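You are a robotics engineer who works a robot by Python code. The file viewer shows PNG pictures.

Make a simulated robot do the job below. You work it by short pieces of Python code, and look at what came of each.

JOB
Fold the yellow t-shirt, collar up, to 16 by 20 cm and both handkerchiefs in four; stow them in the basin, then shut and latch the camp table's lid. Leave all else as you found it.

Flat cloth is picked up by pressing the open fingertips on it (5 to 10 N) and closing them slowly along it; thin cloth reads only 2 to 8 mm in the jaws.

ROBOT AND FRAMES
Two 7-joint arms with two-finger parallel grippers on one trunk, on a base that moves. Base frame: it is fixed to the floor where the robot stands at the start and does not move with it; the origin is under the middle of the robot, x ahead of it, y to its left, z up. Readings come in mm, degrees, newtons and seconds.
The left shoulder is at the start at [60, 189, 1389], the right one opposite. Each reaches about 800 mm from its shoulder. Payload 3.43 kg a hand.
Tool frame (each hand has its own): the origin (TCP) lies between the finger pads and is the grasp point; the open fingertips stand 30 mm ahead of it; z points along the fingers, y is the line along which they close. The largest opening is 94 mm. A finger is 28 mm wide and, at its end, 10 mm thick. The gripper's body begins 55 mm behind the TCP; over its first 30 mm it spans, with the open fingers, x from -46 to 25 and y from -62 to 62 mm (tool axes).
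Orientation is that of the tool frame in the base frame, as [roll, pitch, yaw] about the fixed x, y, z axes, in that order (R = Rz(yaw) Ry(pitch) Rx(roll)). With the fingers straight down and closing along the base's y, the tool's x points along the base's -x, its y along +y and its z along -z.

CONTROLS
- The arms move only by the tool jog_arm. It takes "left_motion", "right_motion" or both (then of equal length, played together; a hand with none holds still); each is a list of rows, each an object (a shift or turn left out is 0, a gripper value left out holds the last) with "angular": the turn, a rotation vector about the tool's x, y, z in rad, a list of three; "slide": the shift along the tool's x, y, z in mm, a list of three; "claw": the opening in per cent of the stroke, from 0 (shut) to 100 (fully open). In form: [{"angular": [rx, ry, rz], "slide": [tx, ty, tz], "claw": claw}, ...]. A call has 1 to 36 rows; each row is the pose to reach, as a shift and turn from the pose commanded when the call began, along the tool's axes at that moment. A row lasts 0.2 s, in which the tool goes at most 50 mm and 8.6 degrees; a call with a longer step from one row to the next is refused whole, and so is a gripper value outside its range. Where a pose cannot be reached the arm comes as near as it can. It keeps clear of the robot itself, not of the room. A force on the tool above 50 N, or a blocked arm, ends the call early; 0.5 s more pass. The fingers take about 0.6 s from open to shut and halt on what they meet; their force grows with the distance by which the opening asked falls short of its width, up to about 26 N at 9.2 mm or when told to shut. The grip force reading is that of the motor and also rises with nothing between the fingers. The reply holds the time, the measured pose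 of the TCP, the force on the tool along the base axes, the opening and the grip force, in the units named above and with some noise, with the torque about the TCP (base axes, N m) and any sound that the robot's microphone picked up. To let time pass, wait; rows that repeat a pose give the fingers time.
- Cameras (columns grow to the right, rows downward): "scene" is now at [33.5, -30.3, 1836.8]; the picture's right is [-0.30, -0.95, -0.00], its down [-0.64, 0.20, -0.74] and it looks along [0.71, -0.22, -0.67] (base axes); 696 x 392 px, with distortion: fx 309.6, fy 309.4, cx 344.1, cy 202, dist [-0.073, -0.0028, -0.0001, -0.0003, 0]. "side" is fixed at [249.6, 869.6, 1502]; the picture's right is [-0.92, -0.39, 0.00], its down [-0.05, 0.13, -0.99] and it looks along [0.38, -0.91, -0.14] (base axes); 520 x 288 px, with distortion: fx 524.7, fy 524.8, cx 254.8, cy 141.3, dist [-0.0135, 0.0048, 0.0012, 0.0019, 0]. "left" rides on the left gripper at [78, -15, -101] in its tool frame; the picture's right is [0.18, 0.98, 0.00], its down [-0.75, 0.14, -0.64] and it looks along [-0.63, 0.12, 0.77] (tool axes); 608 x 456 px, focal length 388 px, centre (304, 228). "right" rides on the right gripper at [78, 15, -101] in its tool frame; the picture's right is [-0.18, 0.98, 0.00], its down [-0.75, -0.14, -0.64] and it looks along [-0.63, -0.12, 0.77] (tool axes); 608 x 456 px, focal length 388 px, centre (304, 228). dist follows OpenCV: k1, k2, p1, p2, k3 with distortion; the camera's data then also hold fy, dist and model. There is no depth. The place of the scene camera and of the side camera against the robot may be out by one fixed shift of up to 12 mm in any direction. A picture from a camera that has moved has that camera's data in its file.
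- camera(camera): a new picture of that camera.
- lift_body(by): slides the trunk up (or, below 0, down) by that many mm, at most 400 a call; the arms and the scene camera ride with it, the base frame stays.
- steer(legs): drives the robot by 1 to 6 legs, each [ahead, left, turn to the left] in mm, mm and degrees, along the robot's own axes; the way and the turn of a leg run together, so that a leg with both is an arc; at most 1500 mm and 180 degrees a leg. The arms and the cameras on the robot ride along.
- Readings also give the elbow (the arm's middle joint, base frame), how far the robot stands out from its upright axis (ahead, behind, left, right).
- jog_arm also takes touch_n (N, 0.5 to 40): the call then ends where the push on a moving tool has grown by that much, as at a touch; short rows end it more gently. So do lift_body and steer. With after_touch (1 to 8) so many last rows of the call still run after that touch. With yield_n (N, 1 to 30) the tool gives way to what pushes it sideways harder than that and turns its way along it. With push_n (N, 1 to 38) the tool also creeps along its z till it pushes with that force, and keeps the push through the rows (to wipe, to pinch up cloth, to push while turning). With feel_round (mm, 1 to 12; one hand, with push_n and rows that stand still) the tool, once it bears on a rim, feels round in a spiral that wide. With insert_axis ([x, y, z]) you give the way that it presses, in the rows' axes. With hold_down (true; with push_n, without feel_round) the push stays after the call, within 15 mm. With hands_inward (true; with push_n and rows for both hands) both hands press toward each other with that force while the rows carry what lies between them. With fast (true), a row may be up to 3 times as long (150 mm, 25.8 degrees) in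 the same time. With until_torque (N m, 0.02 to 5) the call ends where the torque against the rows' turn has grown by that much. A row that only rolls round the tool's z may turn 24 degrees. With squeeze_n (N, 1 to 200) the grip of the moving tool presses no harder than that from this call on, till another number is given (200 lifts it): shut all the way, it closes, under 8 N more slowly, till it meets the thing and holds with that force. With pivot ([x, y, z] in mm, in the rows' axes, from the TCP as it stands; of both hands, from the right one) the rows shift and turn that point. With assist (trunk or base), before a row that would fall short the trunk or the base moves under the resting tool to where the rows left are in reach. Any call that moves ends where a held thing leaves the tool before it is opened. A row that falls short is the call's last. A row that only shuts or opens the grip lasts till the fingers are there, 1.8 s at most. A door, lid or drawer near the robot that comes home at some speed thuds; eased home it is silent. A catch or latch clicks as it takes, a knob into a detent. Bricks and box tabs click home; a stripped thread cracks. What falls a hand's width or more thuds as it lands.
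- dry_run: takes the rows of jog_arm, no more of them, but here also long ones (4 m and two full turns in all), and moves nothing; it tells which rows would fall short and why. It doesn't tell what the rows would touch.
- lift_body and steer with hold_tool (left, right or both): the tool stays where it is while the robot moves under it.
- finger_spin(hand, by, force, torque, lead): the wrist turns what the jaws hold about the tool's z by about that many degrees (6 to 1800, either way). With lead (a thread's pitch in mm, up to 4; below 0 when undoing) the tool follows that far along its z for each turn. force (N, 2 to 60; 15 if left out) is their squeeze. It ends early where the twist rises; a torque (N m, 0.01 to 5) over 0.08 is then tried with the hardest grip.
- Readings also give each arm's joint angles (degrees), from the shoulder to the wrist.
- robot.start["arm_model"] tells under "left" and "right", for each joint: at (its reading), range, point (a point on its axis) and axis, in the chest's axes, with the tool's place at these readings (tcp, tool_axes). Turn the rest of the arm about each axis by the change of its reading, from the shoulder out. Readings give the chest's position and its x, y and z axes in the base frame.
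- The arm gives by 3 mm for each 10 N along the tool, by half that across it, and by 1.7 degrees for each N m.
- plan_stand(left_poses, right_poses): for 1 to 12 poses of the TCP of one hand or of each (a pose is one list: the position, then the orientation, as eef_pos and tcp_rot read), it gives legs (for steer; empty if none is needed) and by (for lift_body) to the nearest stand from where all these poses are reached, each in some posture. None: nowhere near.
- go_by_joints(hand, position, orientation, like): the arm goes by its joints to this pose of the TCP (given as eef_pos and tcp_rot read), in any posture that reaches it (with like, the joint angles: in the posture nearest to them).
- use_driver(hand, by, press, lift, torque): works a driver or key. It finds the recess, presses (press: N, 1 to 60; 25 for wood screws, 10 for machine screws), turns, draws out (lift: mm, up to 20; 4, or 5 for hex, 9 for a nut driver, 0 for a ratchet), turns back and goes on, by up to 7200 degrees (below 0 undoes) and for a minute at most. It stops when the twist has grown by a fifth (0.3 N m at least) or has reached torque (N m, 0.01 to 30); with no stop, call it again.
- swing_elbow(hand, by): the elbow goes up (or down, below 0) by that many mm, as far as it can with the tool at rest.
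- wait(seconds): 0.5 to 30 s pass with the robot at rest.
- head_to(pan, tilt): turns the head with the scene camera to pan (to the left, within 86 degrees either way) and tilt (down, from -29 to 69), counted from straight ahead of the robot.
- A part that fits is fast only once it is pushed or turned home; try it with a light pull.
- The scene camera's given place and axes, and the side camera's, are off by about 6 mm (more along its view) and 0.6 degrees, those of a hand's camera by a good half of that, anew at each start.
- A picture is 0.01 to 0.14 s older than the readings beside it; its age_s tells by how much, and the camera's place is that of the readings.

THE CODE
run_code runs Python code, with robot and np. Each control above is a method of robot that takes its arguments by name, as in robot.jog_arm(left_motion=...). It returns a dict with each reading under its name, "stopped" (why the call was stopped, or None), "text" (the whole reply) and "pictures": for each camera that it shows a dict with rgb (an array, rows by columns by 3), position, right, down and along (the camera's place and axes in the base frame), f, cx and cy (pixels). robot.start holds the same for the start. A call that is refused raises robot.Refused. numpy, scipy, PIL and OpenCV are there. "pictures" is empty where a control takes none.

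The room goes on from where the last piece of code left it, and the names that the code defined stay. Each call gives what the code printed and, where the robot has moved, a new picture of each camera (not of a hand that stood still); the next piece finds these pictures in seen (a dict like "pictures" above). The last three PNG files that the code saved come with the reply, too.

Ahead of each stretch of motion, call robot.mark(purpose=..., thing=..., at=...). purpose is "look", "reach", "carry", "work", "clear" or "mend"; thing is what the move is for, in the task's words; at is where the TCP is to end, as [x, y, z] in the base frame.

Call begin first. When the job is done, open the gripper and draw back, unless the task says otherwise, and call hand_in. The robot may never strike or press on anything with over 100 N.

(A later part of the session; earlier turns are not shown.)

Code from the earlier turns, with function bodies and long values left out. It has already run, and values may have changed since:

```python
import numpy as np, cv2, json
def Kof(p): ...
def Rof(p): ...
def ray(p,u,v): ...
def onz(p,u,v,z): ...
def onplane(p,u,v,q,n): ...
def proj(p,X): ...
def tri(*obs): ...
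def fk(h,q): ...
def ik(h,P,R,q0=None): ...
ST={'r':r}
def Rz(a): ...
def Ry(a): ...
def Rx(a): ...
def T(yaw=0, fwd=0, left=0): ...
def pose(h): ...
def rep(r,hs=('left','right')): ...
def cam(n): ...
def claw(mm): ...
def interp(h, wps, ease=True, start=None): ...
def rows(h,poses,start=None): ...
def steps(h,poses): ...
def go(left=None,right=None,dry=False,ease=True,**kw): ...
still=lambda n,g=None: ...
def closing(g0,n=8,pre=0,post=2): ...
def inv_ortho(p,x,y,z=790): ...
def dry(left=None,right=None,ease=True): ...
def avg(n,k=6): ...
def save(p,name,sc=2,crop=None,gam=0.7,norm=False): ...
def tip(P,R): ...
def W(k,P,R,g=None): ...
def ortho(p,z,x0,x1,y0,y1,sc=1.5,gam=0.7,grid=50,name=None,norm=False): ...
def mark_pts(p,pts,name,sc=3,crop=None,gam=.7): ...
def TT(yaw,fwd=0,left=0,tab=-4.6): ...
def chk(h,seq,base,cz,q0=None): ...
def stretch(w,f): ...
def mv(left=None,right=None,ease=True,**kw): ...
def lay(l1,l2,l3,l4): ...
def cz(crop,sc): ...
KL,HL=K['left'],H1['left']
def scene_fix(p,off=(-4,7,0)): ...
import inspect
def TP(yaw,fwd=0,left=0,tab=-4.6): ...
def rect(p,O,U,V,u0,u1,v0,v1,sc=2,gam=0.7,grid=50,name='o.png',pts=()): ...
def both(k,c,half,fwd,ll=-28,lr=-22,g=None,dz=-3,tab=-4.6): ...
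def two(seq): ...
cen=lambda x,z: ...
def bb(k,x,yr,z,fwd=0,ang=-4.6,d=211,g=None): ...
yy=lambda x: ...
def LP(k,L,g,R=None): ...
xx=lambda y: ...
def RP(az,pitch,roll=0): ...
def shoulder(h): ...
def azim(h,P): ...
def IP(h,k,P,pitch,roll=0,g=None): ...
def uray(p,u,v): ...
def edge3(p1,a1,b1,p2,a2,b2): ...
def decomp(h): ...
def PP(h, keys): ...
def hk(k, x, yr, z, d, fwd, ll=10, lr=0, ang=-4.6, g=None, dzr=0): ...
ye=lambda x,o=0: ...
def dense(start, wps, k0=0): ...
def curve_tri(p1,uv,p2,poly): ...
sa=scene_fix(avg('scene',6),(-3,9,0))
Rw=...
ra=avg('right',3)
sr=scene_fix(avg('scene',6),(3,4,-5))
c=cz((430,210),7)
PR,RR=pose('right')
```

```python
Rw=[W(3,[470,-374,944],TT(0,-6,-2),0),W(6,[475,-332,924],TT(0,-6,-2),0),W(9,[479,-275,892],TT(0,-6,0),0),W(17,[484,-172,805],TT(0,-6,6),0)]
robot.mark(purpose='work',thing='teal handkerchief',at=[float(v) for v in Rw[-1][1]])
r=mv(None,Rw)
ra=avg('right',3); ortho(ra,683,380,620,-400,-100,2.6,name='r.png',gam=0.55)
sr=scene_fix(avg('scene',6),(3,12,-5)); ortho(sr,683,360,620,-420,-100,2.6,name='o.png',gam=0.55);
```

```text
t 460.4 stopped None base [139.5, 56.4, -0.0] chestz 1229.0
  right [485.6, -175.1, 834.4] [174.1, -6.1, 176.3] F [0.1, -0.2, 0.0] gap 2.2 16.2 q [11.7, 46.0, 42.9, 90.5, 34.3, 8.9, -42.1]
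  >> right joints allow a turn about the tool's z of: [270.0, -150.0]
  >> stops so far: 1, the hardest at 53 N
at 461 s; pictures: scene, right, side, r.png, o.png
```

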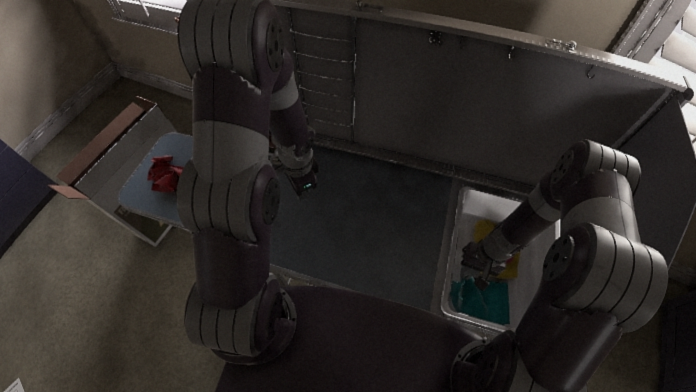

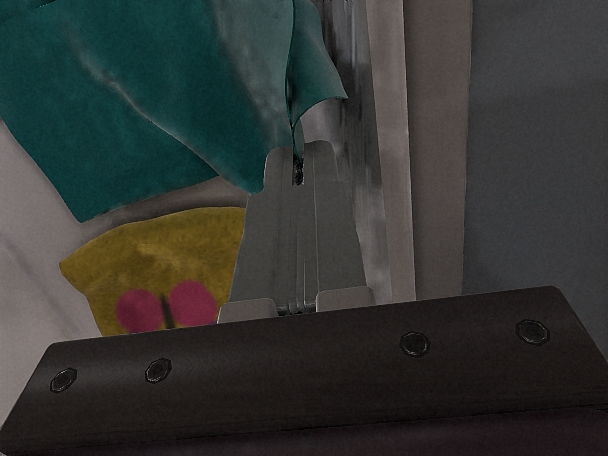

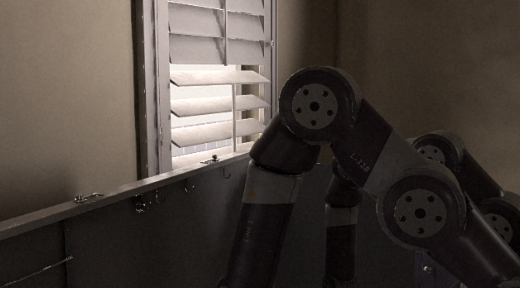

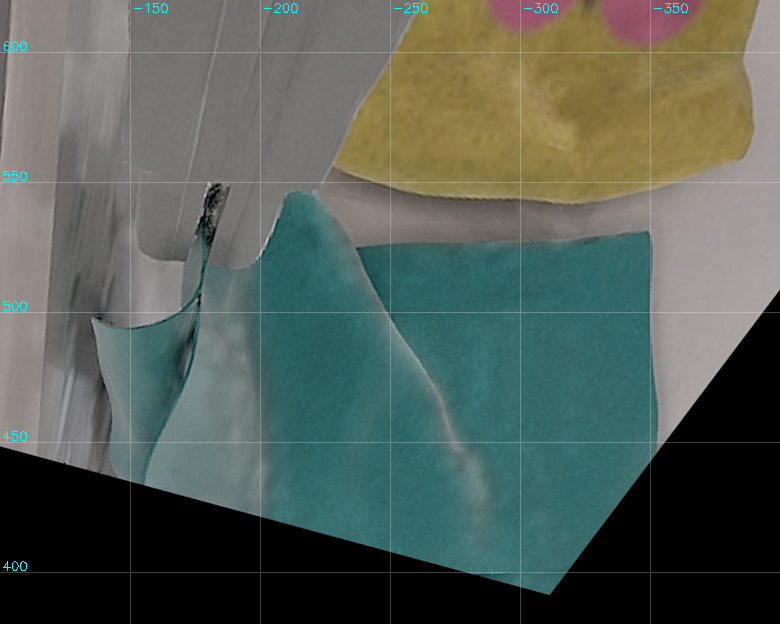

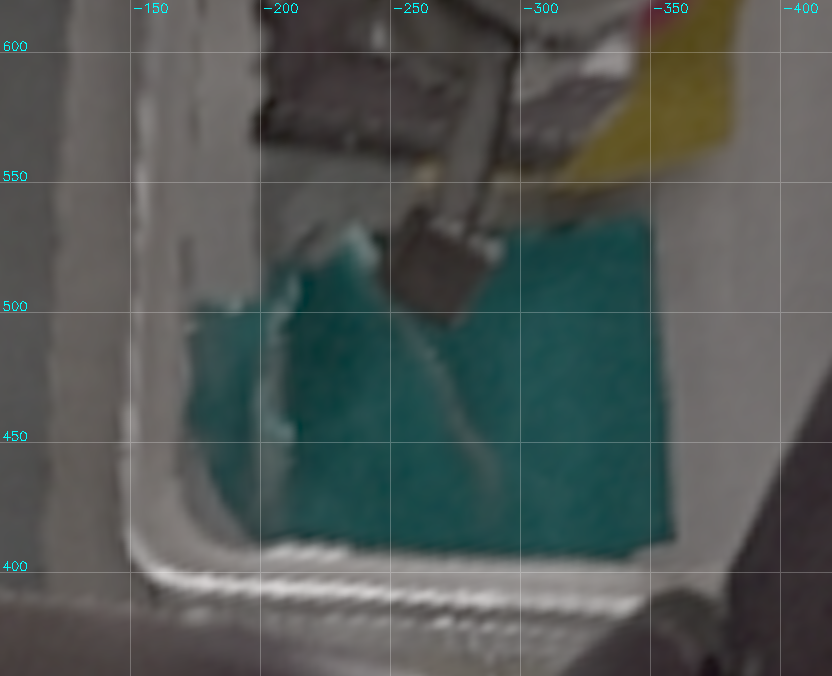

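```python
import time
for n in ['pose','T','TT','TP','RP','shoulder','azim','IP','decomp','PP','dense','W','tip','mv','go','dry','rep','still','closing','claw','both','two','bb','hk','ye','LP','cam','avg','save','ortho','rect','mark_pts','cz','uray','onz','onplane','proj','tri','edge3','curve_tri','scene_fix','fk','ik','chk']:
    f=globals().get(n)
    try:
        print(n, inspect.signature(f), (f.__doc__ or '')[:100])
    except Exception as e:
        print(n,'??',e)
print(pose('right'))
print(pose('left'))
```

```text
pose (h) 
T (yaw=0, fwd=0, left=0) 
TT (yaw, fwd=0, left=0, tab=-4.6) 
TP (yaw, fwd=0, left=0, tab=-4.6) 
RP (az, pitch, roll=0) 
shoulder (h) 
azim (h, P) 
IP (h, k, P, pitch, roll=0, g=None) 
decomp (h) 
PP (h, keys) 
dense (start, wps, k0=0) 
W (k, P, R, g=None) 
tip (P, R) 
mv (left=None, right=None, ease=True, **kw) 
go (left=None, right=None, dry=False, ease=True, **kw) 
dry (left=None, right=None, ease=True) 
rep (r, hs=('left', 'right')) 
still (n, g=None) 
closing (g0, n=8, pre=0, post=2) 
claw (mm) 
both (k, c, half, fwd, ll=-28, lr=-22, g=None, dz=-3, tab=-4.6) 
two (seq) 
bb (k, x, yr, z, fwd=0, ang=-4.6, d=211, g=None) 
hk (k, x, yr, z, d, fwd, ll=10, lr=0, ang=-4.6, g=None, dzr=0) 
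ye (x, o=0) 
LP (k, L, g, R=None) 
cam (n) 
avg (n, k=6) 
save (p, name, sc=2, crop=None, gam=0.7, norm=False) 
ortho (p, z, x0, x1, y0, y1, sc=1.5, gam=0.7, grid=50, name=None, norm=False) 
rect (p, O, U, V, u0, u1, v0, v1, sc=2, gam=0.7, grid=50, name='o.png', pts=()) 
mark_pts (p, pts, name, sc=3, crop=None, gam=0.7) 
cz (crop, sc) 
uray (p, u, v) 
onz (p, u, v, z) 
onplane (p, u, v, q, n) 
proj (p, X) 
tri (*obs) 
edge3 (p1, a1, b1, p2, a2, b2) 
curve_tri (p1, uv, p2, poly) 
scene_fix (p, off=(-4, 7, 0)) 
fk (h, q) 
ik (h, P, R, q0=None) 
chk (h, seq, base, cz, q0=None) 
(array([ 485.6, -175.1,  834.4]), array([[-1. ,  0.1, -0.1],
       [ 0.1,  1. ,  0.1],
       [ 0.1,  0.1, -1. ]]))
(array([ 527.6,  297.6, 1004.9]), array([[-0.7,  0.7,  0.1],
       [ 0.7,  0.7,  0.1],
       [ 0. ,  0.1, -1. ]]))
at 461 s; pictures: none, as the robot has not moved
```

```python
S=avg('scene',6); Rr=avg('right',4); 
save(S,'s.png',2); save(Rr,'r.png',1.5)
```

```text
at 461 s; pictures: s.png, r.png
```

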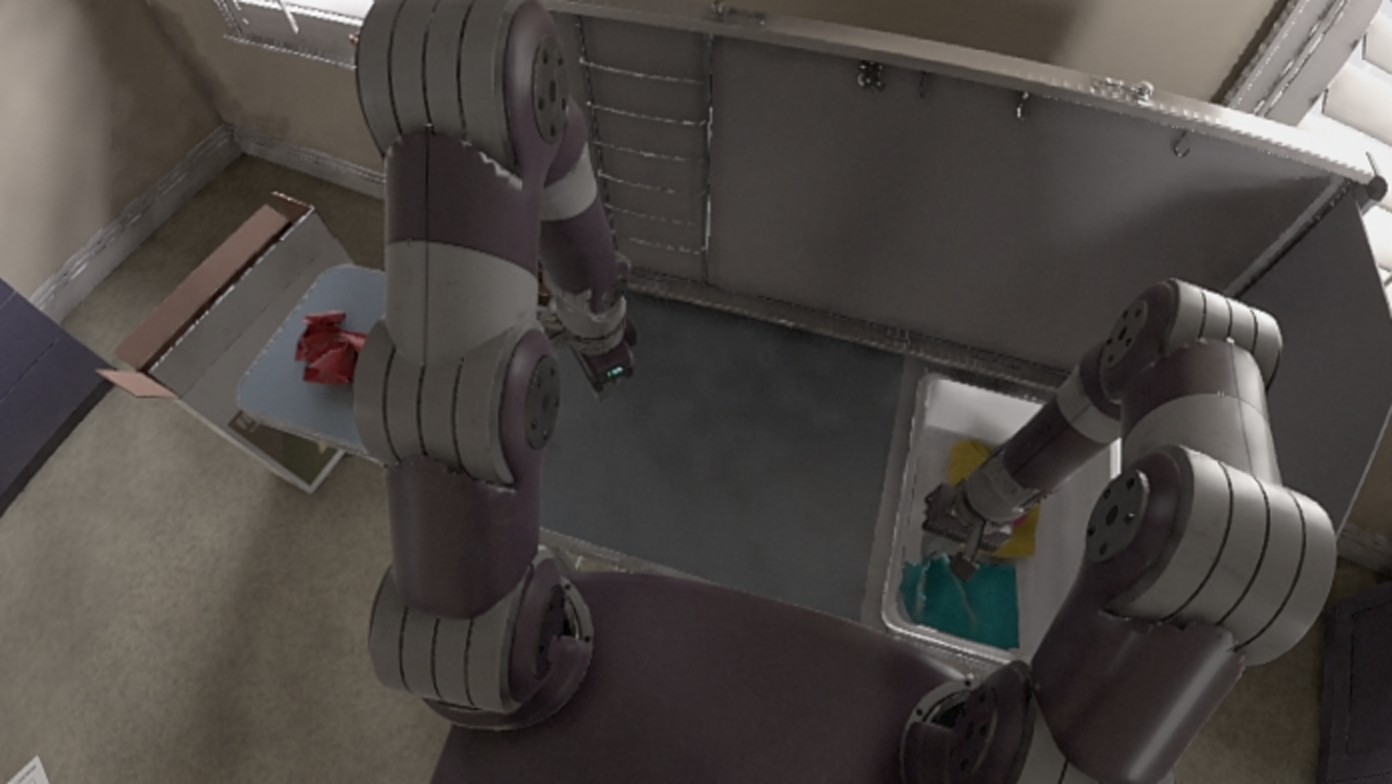

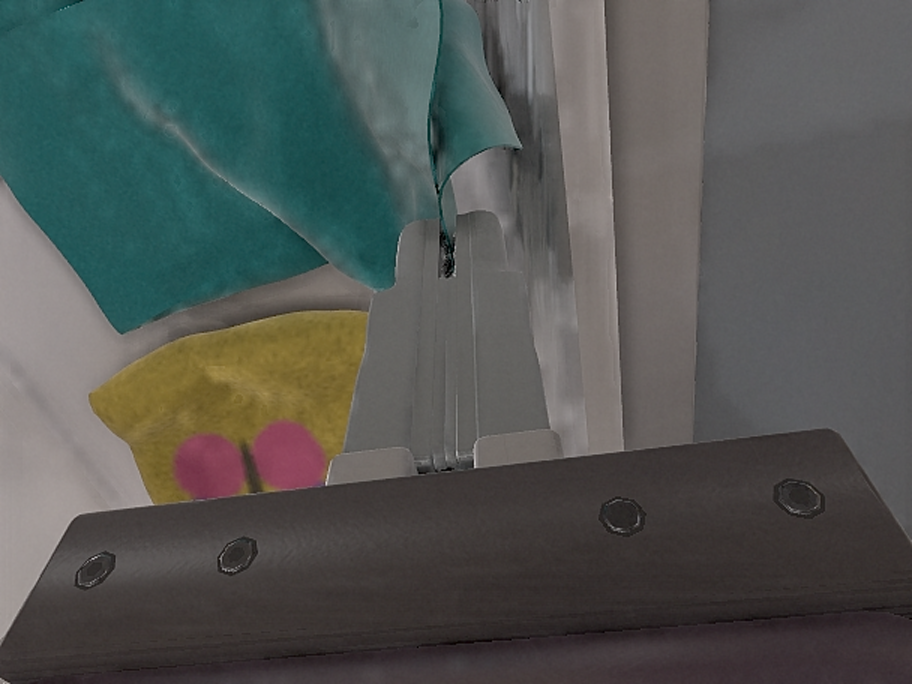

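```python
Sf=scene_fix(S,(3,8,-5))
save(S,'s.png',7,crop=(425,230,545,340))
ortho(Sf,681,360,620,-460,-120,sc=3,name='o.png')
ortho(Rr,681,360,620,-460,-120,sc=3,name='o2.png')
```

```text
at 461 s; pictures: s.png, o.png, o2.png
```

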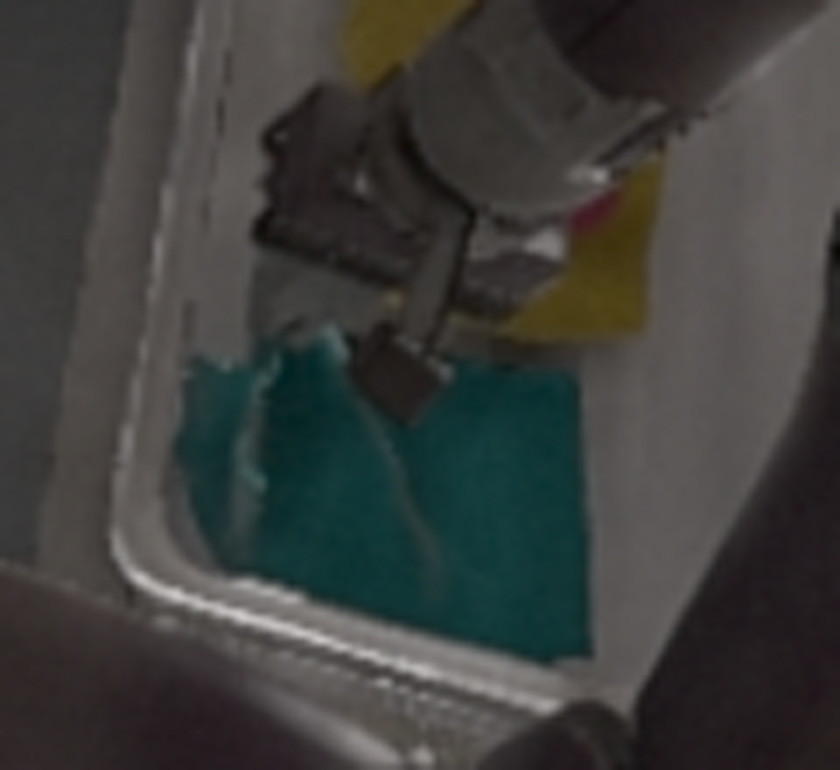

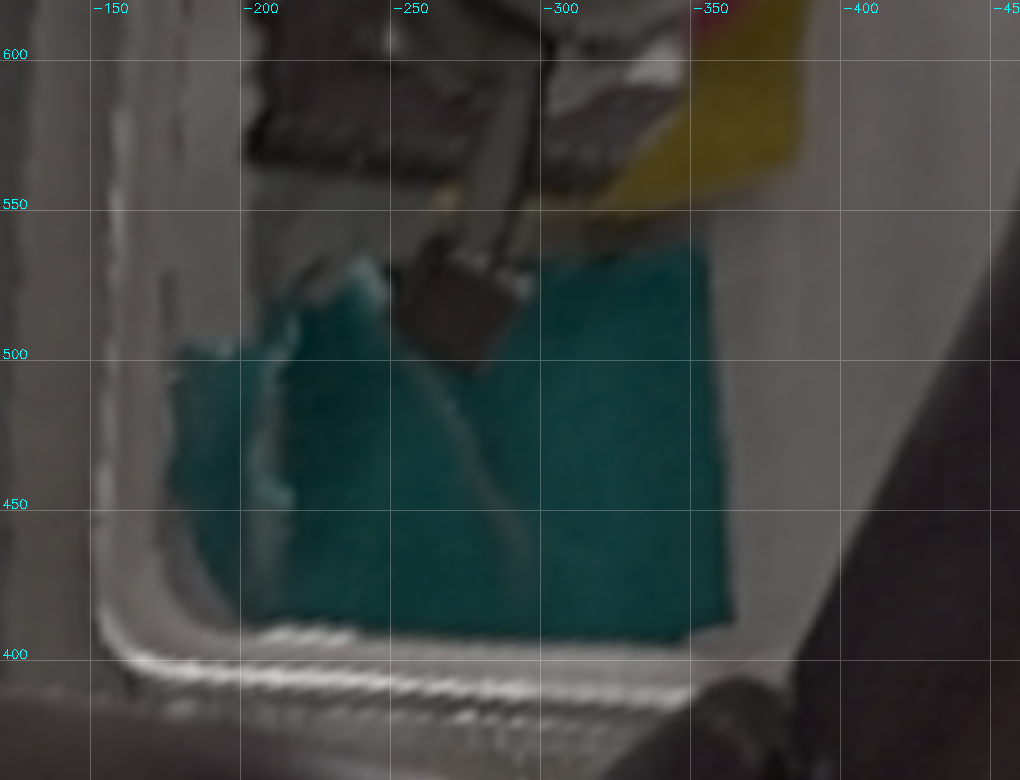

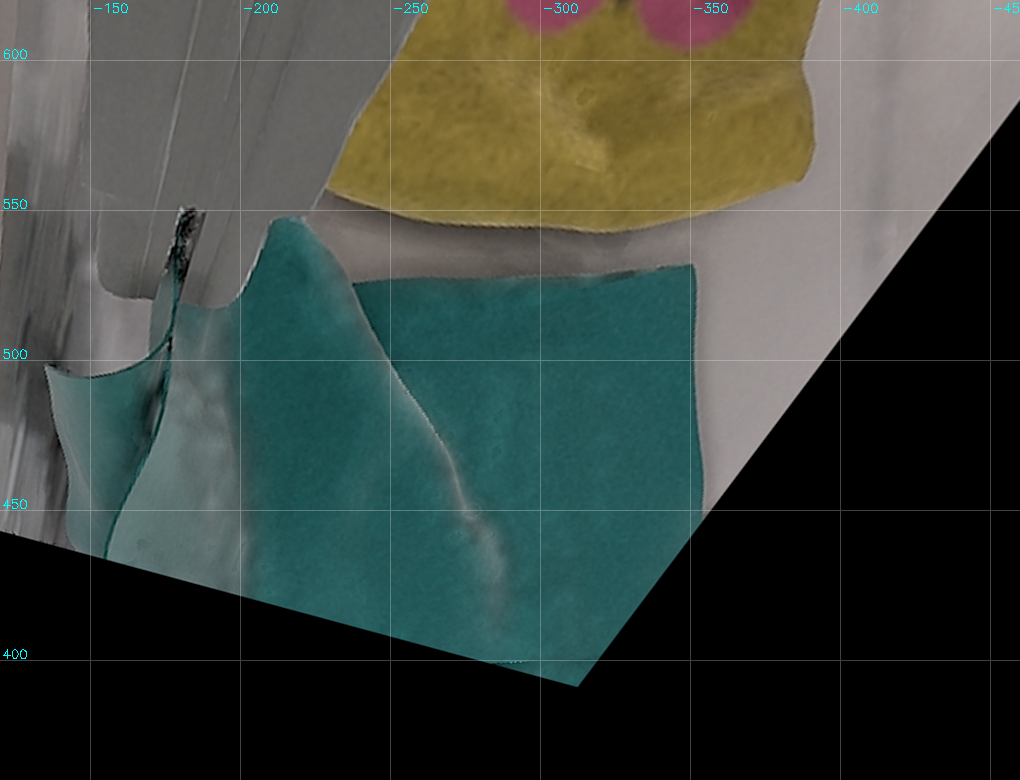

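```python
P,R=pose('right'); f=P+30*R[:,2]
robot.mark(purpose='work',thing='teal handkerchief',at=[490,-232,812])
w=dense((f,R,0),[(4,[490,-170,826],TT(0,-6,8),0),(8,[491,-198,806],TT(0,-6,12),0),(12,[489,-232,782],TT(0,-6,16),0)])
if dry(None,w,False): go(None,w,ease=False)
S=avg('scene',6); Rr=avg('right',4); Sf=scene_fix(S,(3,8,-5))
ortho(Sf,681,360,620,-460,-120,sc=3,name='o.png')
ortho(Rr,681,360,620,-460,-120,sc=3,name='o2.png')
```

```text
t 463.4 stopped None base [139.5, 56.4, -0.0] chestz 1229.0
  right [491.9, -241.0, 810.2] [163.8, -5.9, 176.9] F [0.2, -0.5, -0.2] gap 2.2 15.5 q [28.1, 53.5, 43.0, 76.4, 33.3, 22.6, -56.7]
  >> right joints allow a turn about the tool's z of: [240.0, -120.0]
  >> stops so far: 1, the hardest at 53 N
at 464 s; pictures: scene, right, side, o.png, o2.png
```

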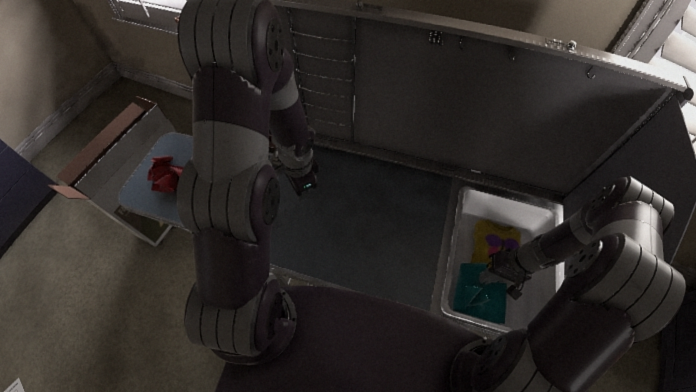

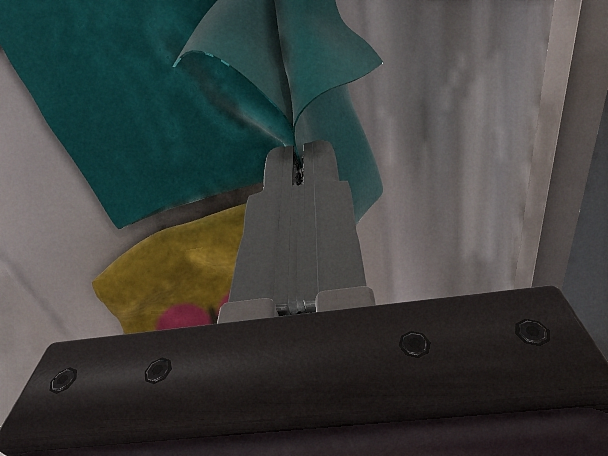

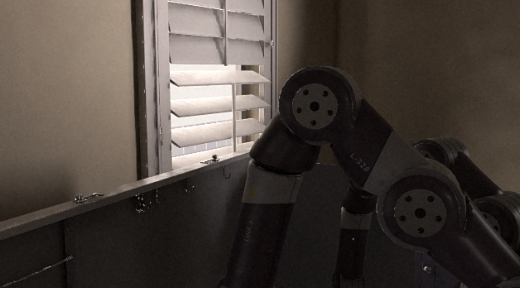

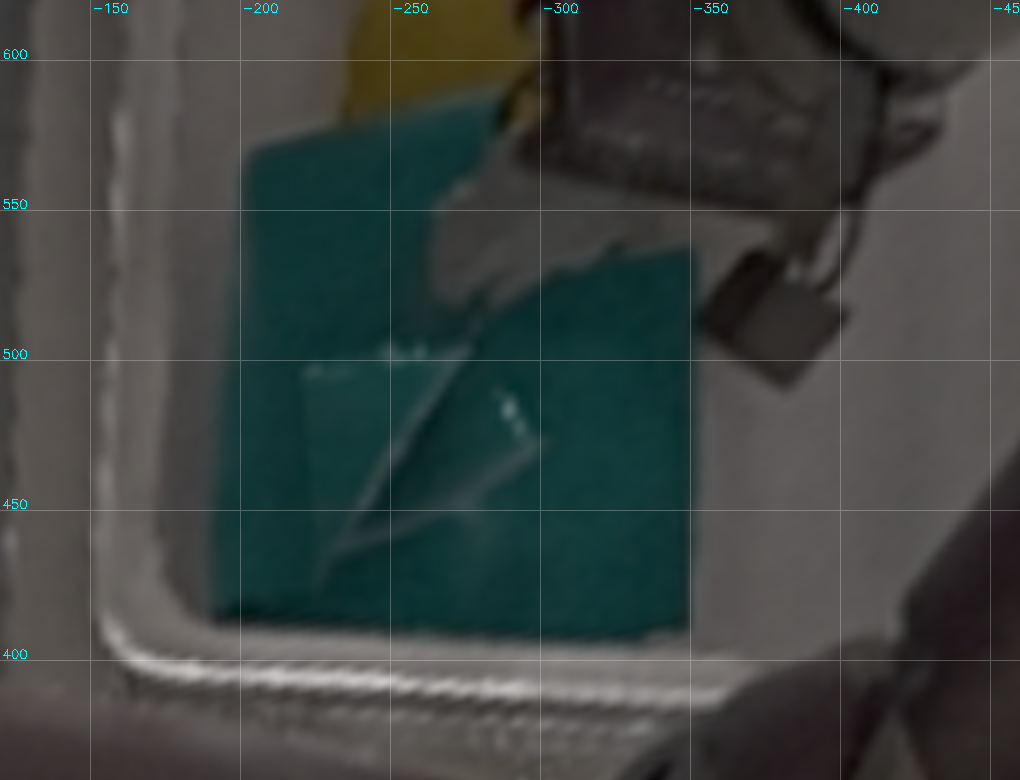

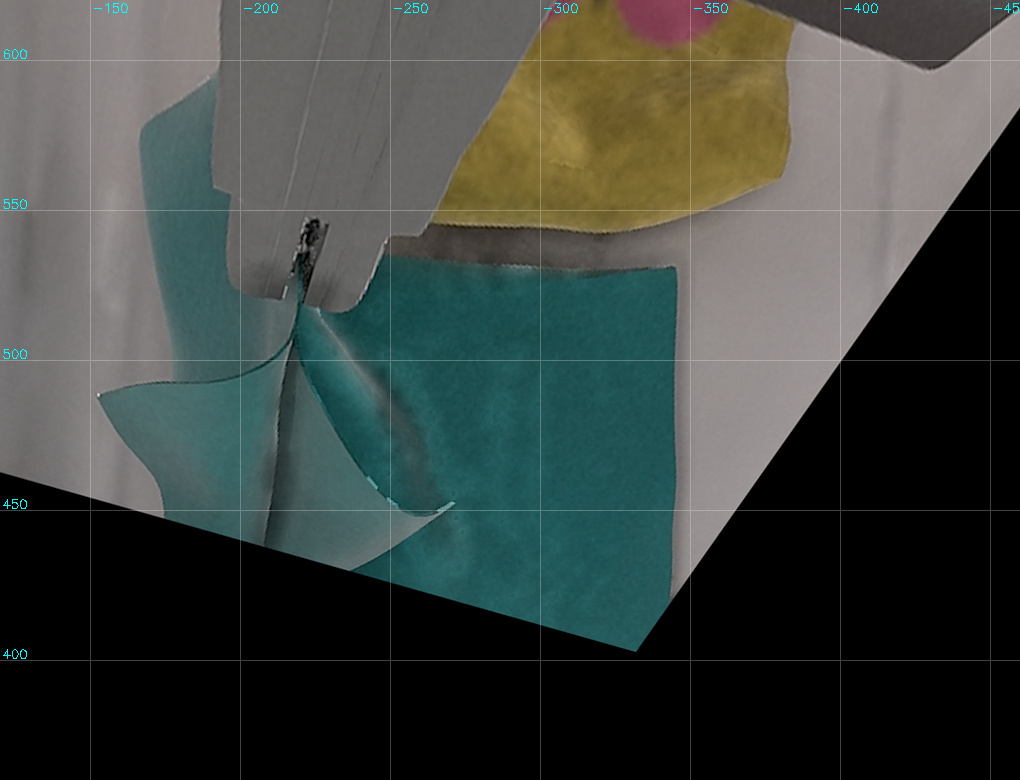

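```python
def tr2(pa,A,pb,B,z=681):
    ua=proj(pa,np.array([[A[0],A[1],z]],float))[0]; ub=proj(pb,np.array([[B[0],B[1],z]],float))[0]
    return tri((pa,*ua),(pb,*ub))
P,R=pose('right'); f=P+30*R[:,2]; print(f)
for A,B in(((488.5,-152.5),(497,-221)),((452.5,-271),(473,-300)),((531,-345),(537,-352)),((577,-167),(570,-203))):
    X=tr2(Rr,A,Sf,B); print(X)
save(Rr,'r.png',3,crop=(150,0,450,260))
```

```text
[ 489.4 -232.5  781.5]
(array([ 463.6, -191.5,  774.6]), [0.5, 0.5])
(array([ 441.7, -263. ,  775.2]), [0.6, 0.6])
(array([ 531.2, -345.6,  687.7]), [3.9, 3.9])
(array([ 545. , -186.3,  734.3]), [2.1, 2.1])
at 464 s; pictures: r.png
```

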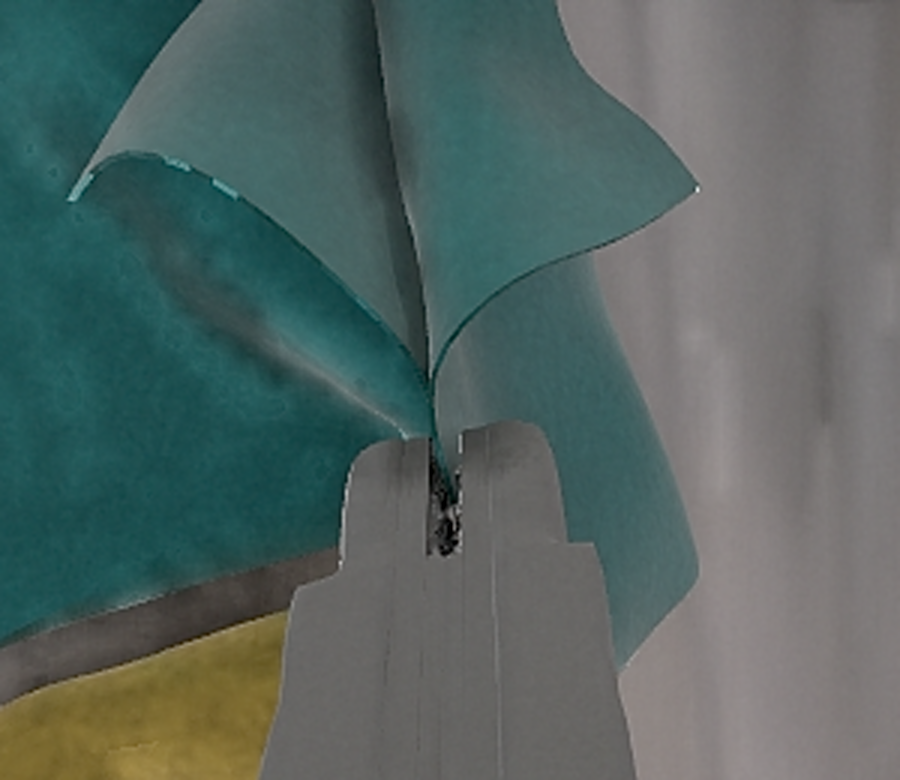

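```python
P,R=pose('right'); f=P+30*R[:,2]
robot.mark(purpose='work',thing='teal handkerchief',at=[465,-336,732])
w=dense((f,R,0),[(3,[477,-275,767],TT(2,-5,19),0),(6,[466,-312,745],TT(4,-4,19),0),(9,[462,-329,724],TT(5,-4,18),0),(12,[462,-327,704],TT(5,-4,18),0)])
print(ST['r']['right_elbow'] if 'right_elbow' in ST['r'] else [k for k in ST['r'].keys()])
if dry(None,w,False): go(None,w,ease=False,touch_n=8)
S=avg('scene',6); Rr=avg('right',4); Sf=scene_fix(S,(3,8,-5))
ortho(Sf,684,360,620,-460,-120,sc=3,name='o.png')
ortho(Rr,684,360,620,-460,-120,sc=3,name='o2.png')
```

```text
[448.1, -266.0, 1270.9]
t 469.7 stopped None base [139.5, 56.4, -0.0] chestz 1229.0
  right [463.8, -336.4, 732.4] [161.8, -2.2, -178.5] F [0.0, 0.1, -0.2] gap 2.2 15.7 q [44.2, 74.0, 36.4, 57.5, 23.4, 28.8, -67.6]
  >> right joints allow a turn about the tool's z of: [240.0, -110.0]
  >> stops so far: 1, the hardest at 53 N
at 470 s; pictures: scene, right, side, o.png, o2.png
```

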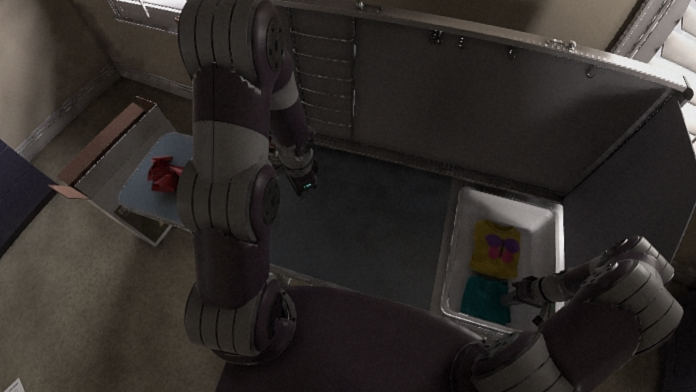

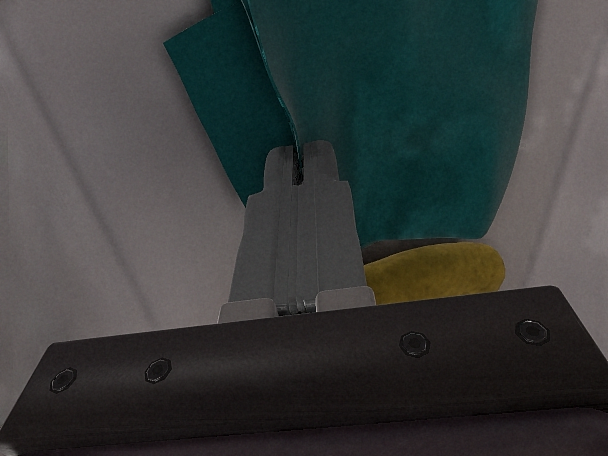

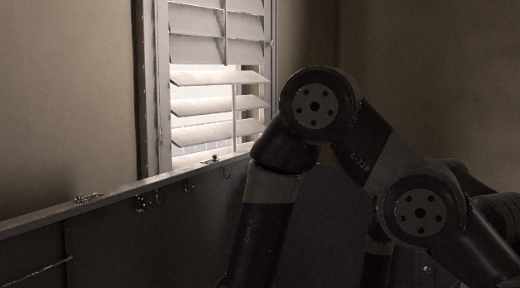

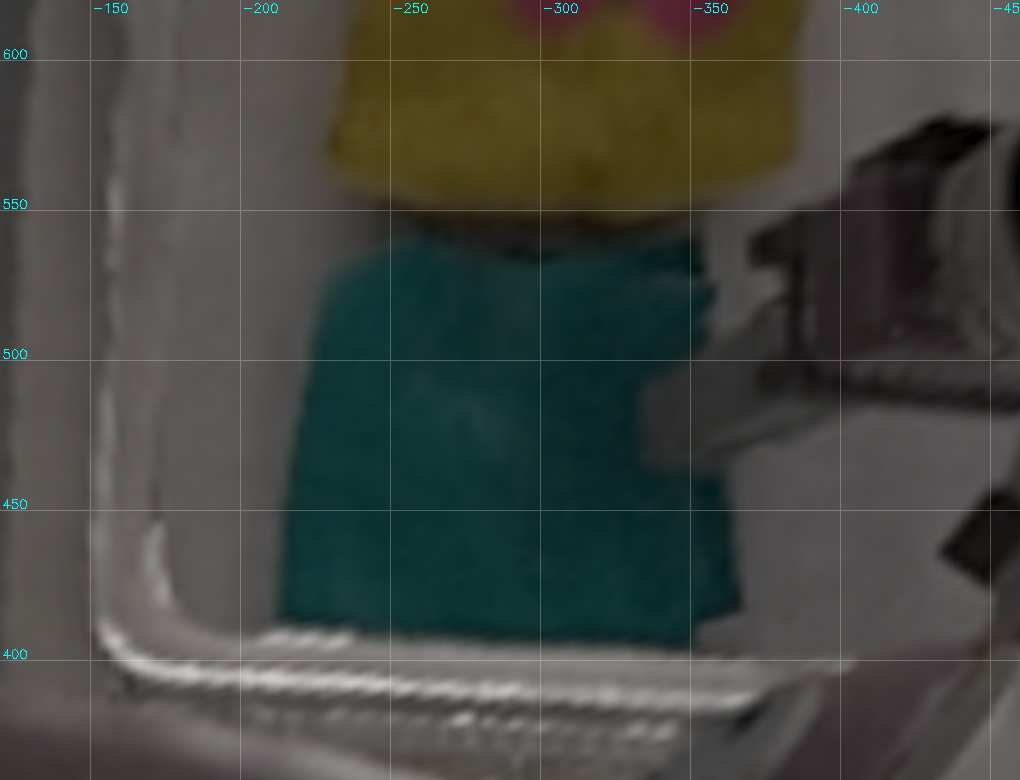

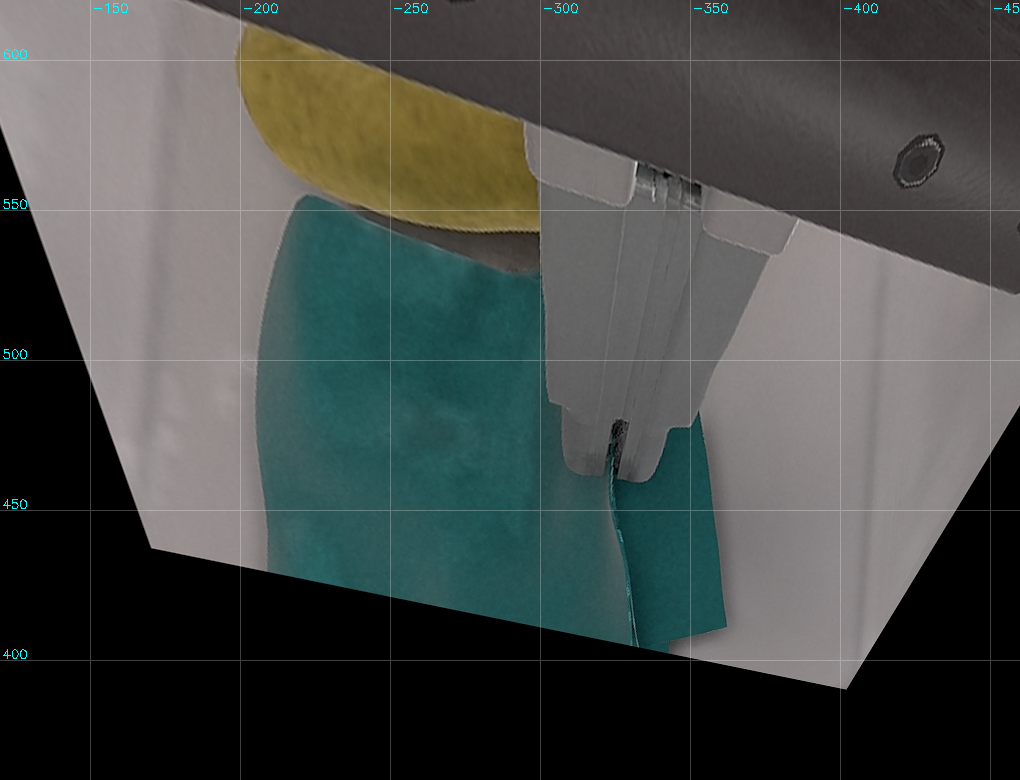

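```python
P,R=pose('right'); f=P+30*R[:,2]; z=R[:,2]
robot.mark(purpose='clear',thing='teal handkerchief',at=[470,-300,900])
w=dense((f,R,2),[(2,f+[0,-2,0],R,14),(4,f+[0,-4,0]-4*z,R,18),(8,f+[0,-6,0]-34*z,R,18),(12,[466,-325,790],TT(3,-4,10),22),(16,[470,-295,870],TT(0,-4,3),24)])
if dry(None,w,False): go(None,w,ease=False)
S=avg('scene',6); Rr=avg('right',4); Sf=scene_fix(S,(3,8,-5))
ortho(Sf,684,360,620,-460,-120,sc=3,name='o.png')
ortho(Rr,684,360,620,-460,-120,sc=3,name='o2.png')
```

```text
t 473.7 stopped None base [139.5, 56.4, -0.0] chestz 1229.0
  right [472.0, -295.9, 900.2] [176.9, -3.6, 175.4] F [0.0, -0.1, 0.0] gap 24.5 0.1 q [31.5, 34.5, 40.9, 95.0, 4.7, 14.2, -31.5]
  >> right joints allow a turn about the tool's z of: [200.0, -140.0]
  >> stops so far: 1, the hardest at 53 N
at 474 s; pictures: scene, right, side, o.png, o2.png
```

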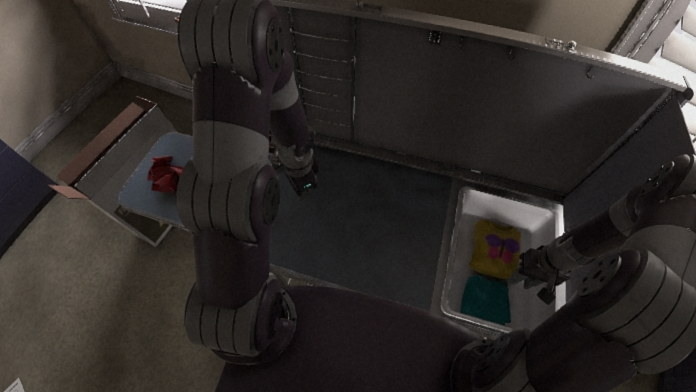

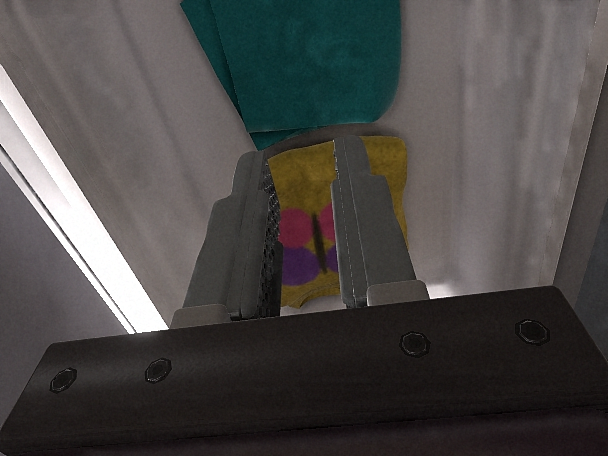

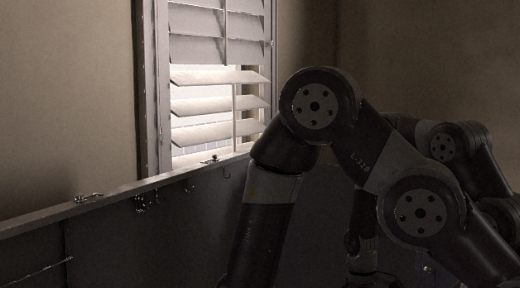

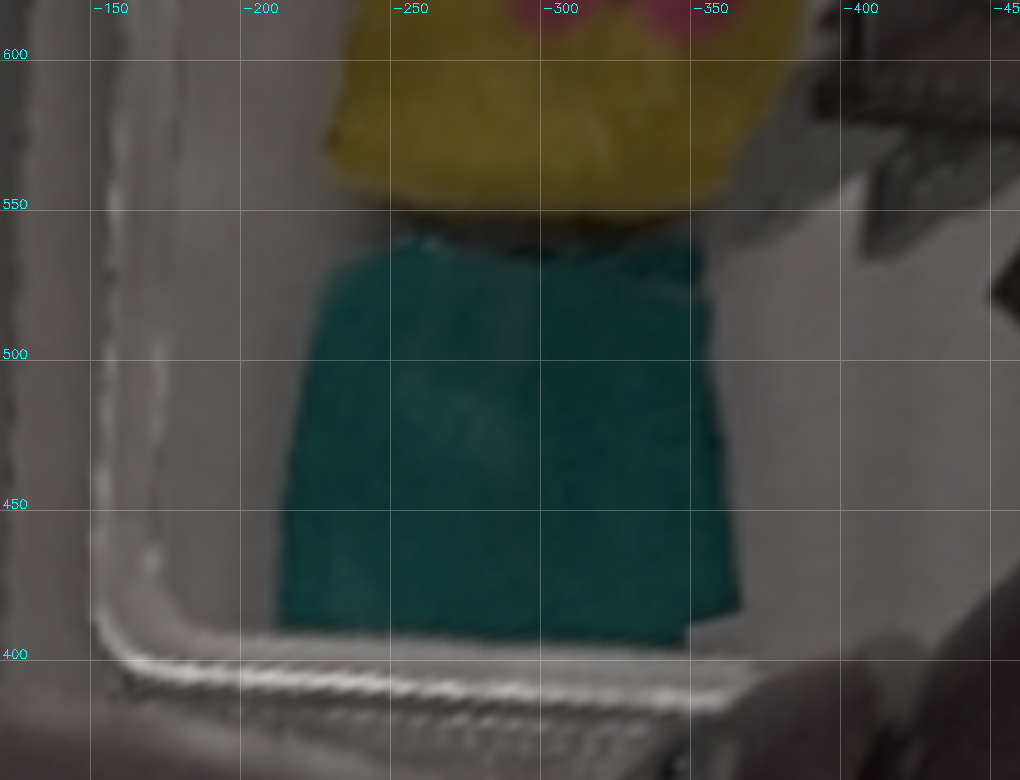

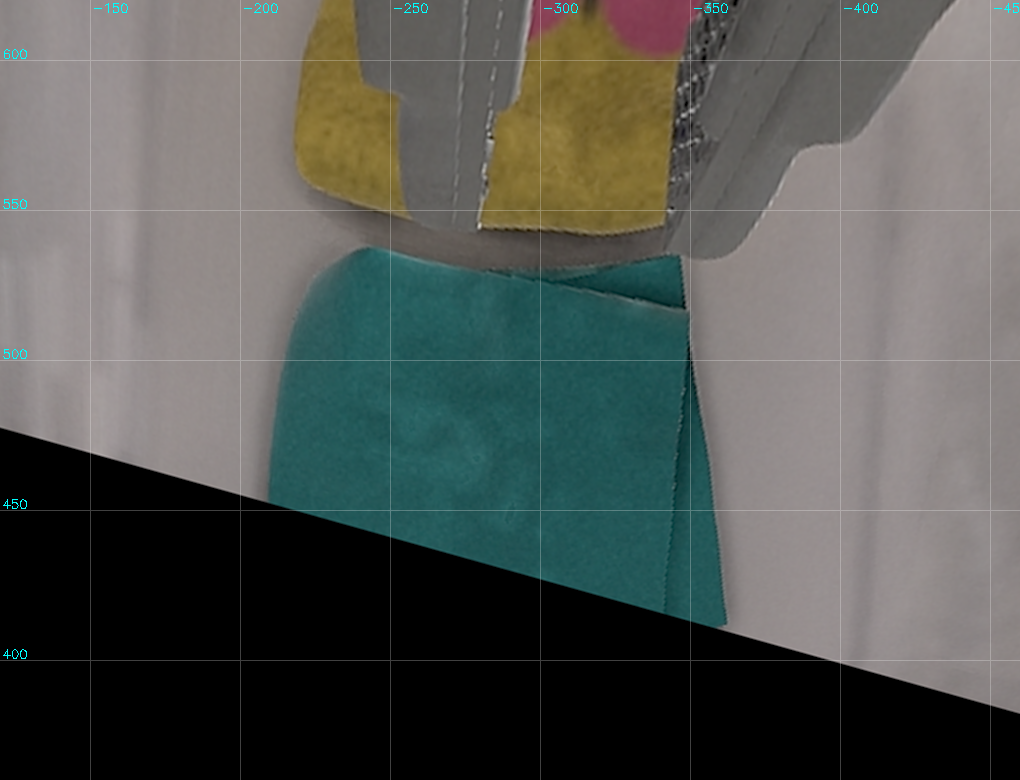

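```python
TEAL_S=S; TEAL_R=Rr
for n,p in(('KL',KL),('HL',HL)): print(n,p['position'],p['along'])
save(KL,'a.png',6,crop=(390,85,600,205)); save(HL,'b.png',6,crop=(355,70,565,190))
save(S,'s.png',12,crop=(130,140,210,210))
```

```text
KL [ 443.6  629.8 1108.3] [ 0.6  0.1 -0.8]
HL [ 440.5  663.7 1140.8] [ 0.6  0.1 -0.8]
at 474 s; pictures: a.png, b.png, s.png
```

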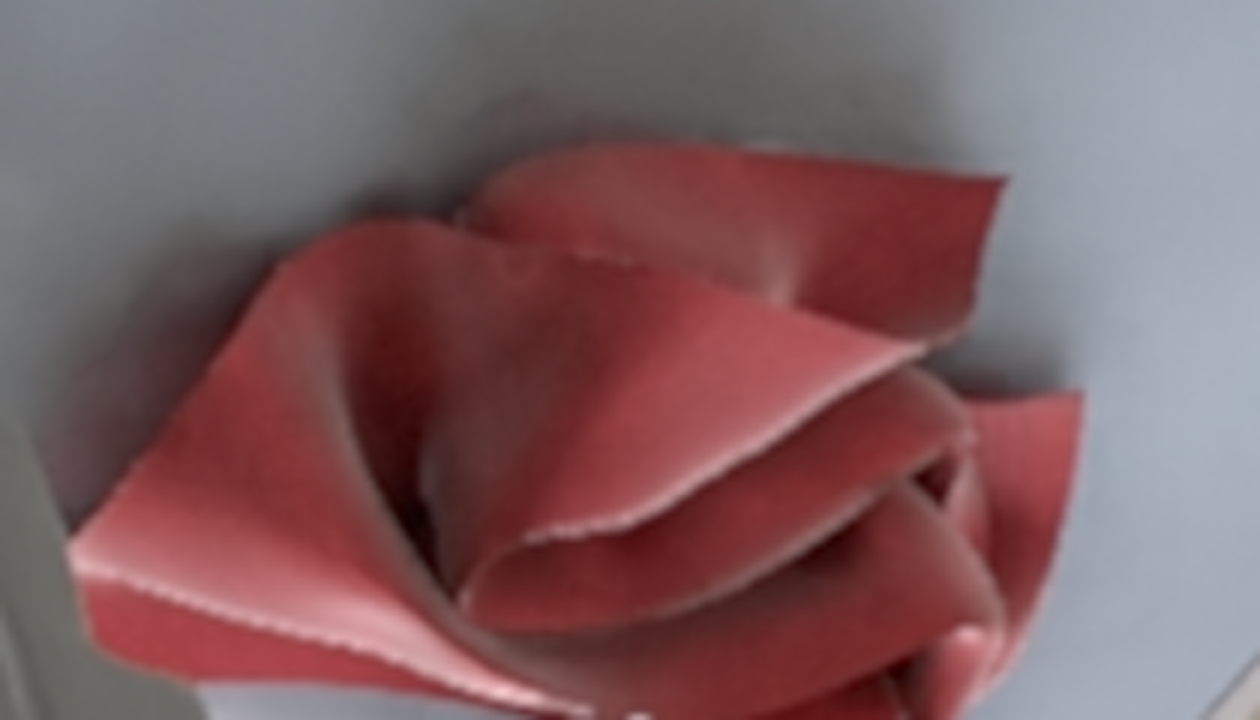

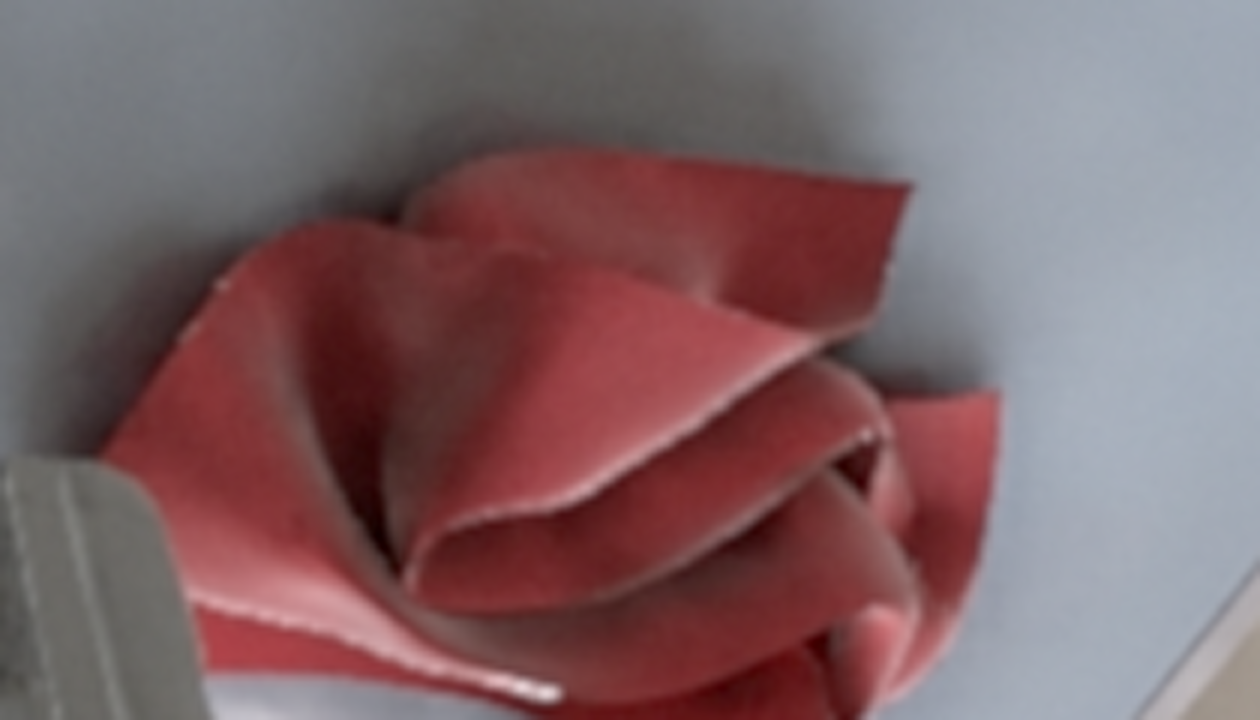

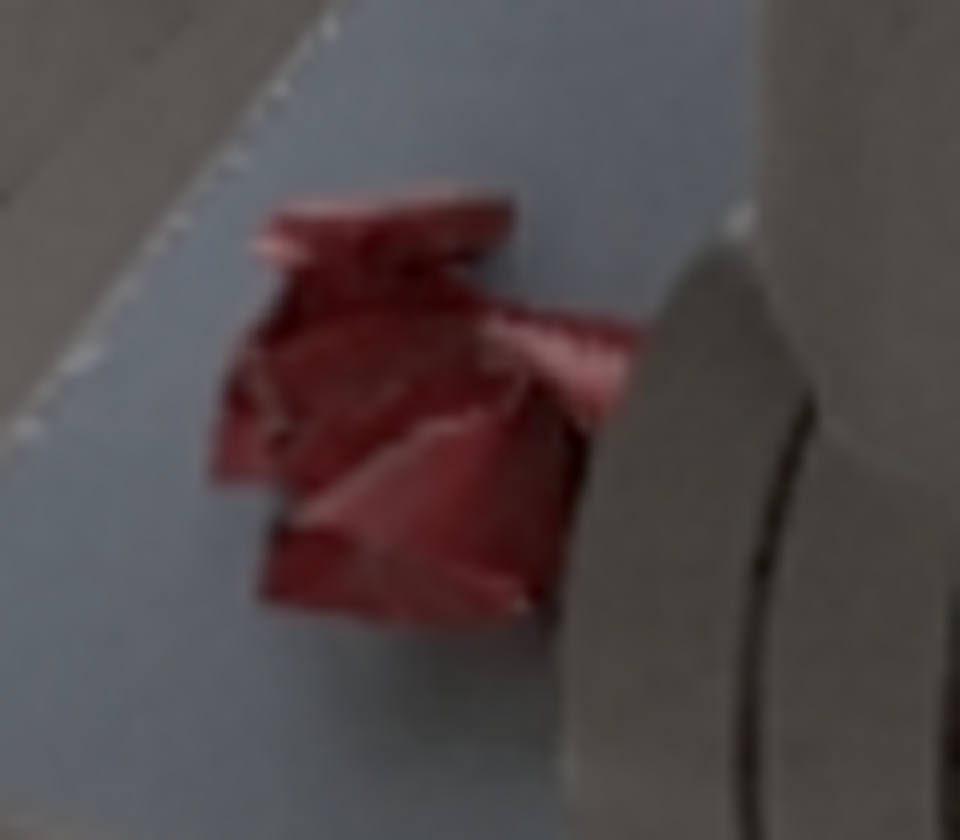

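```python
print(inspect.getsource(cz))
SL=scene_fix(S,(-3,9,0))
ck=cz((390,85),6); ch=cz((355,70),6); cs=cz((130,140),12)
pts={'P1':((1008,178),(915,185),(258,600)),'P2':((1083,392),(1000,392),(208,482)),'P3':((935,345),(835,337),(295,522)),'E1':((965,330),(875,322),(268,525)),'E2':((640,145),(570,148),(440,628)),'Q':((520,542),(435,535),(500,400))}
for k,(a,b,c) in pts.items():
    print(k,tri((KL,*ck(*a)),(HL,*ch(*b)),(SL,*cs(*c))), tri((KL,*ck(*a)),(HL,*ch(*b))))
for n in ['S0','S1','S2','S3','H1','K','M','N']:
    p=globals()[n]; print(n,p['position'],p['along'],proj(p,np.array([[640,860,760.]])))
```

```text
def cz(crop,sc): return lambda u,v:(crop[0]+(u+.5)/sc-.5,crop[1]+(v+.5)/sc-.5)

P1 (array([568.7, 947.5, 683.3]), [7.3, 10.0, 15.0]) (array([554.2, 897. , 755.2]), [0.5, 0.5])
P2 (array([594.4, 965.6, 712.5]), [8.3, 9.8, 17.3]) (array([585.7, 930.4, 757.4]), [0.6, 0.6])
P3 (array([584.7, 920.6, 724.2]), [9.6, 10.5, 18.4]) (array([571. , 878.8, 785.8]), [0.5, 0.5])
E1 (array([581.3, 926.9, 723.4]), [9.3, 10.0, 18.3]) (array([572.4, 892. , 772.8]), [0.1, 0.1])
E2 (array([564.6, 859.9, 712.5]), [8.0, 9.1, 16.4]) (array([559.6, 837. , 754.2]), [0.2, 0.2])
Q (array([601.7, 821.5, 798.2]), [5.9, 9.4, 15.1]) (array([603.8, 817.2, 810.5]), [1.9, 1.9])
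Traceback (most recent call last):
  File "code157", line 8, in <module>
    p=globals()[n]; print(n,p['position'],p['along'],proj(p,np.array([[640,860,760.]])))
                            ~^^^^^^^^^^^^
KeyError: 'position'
at 474 s; pictures: none, as the robot has not moved
```

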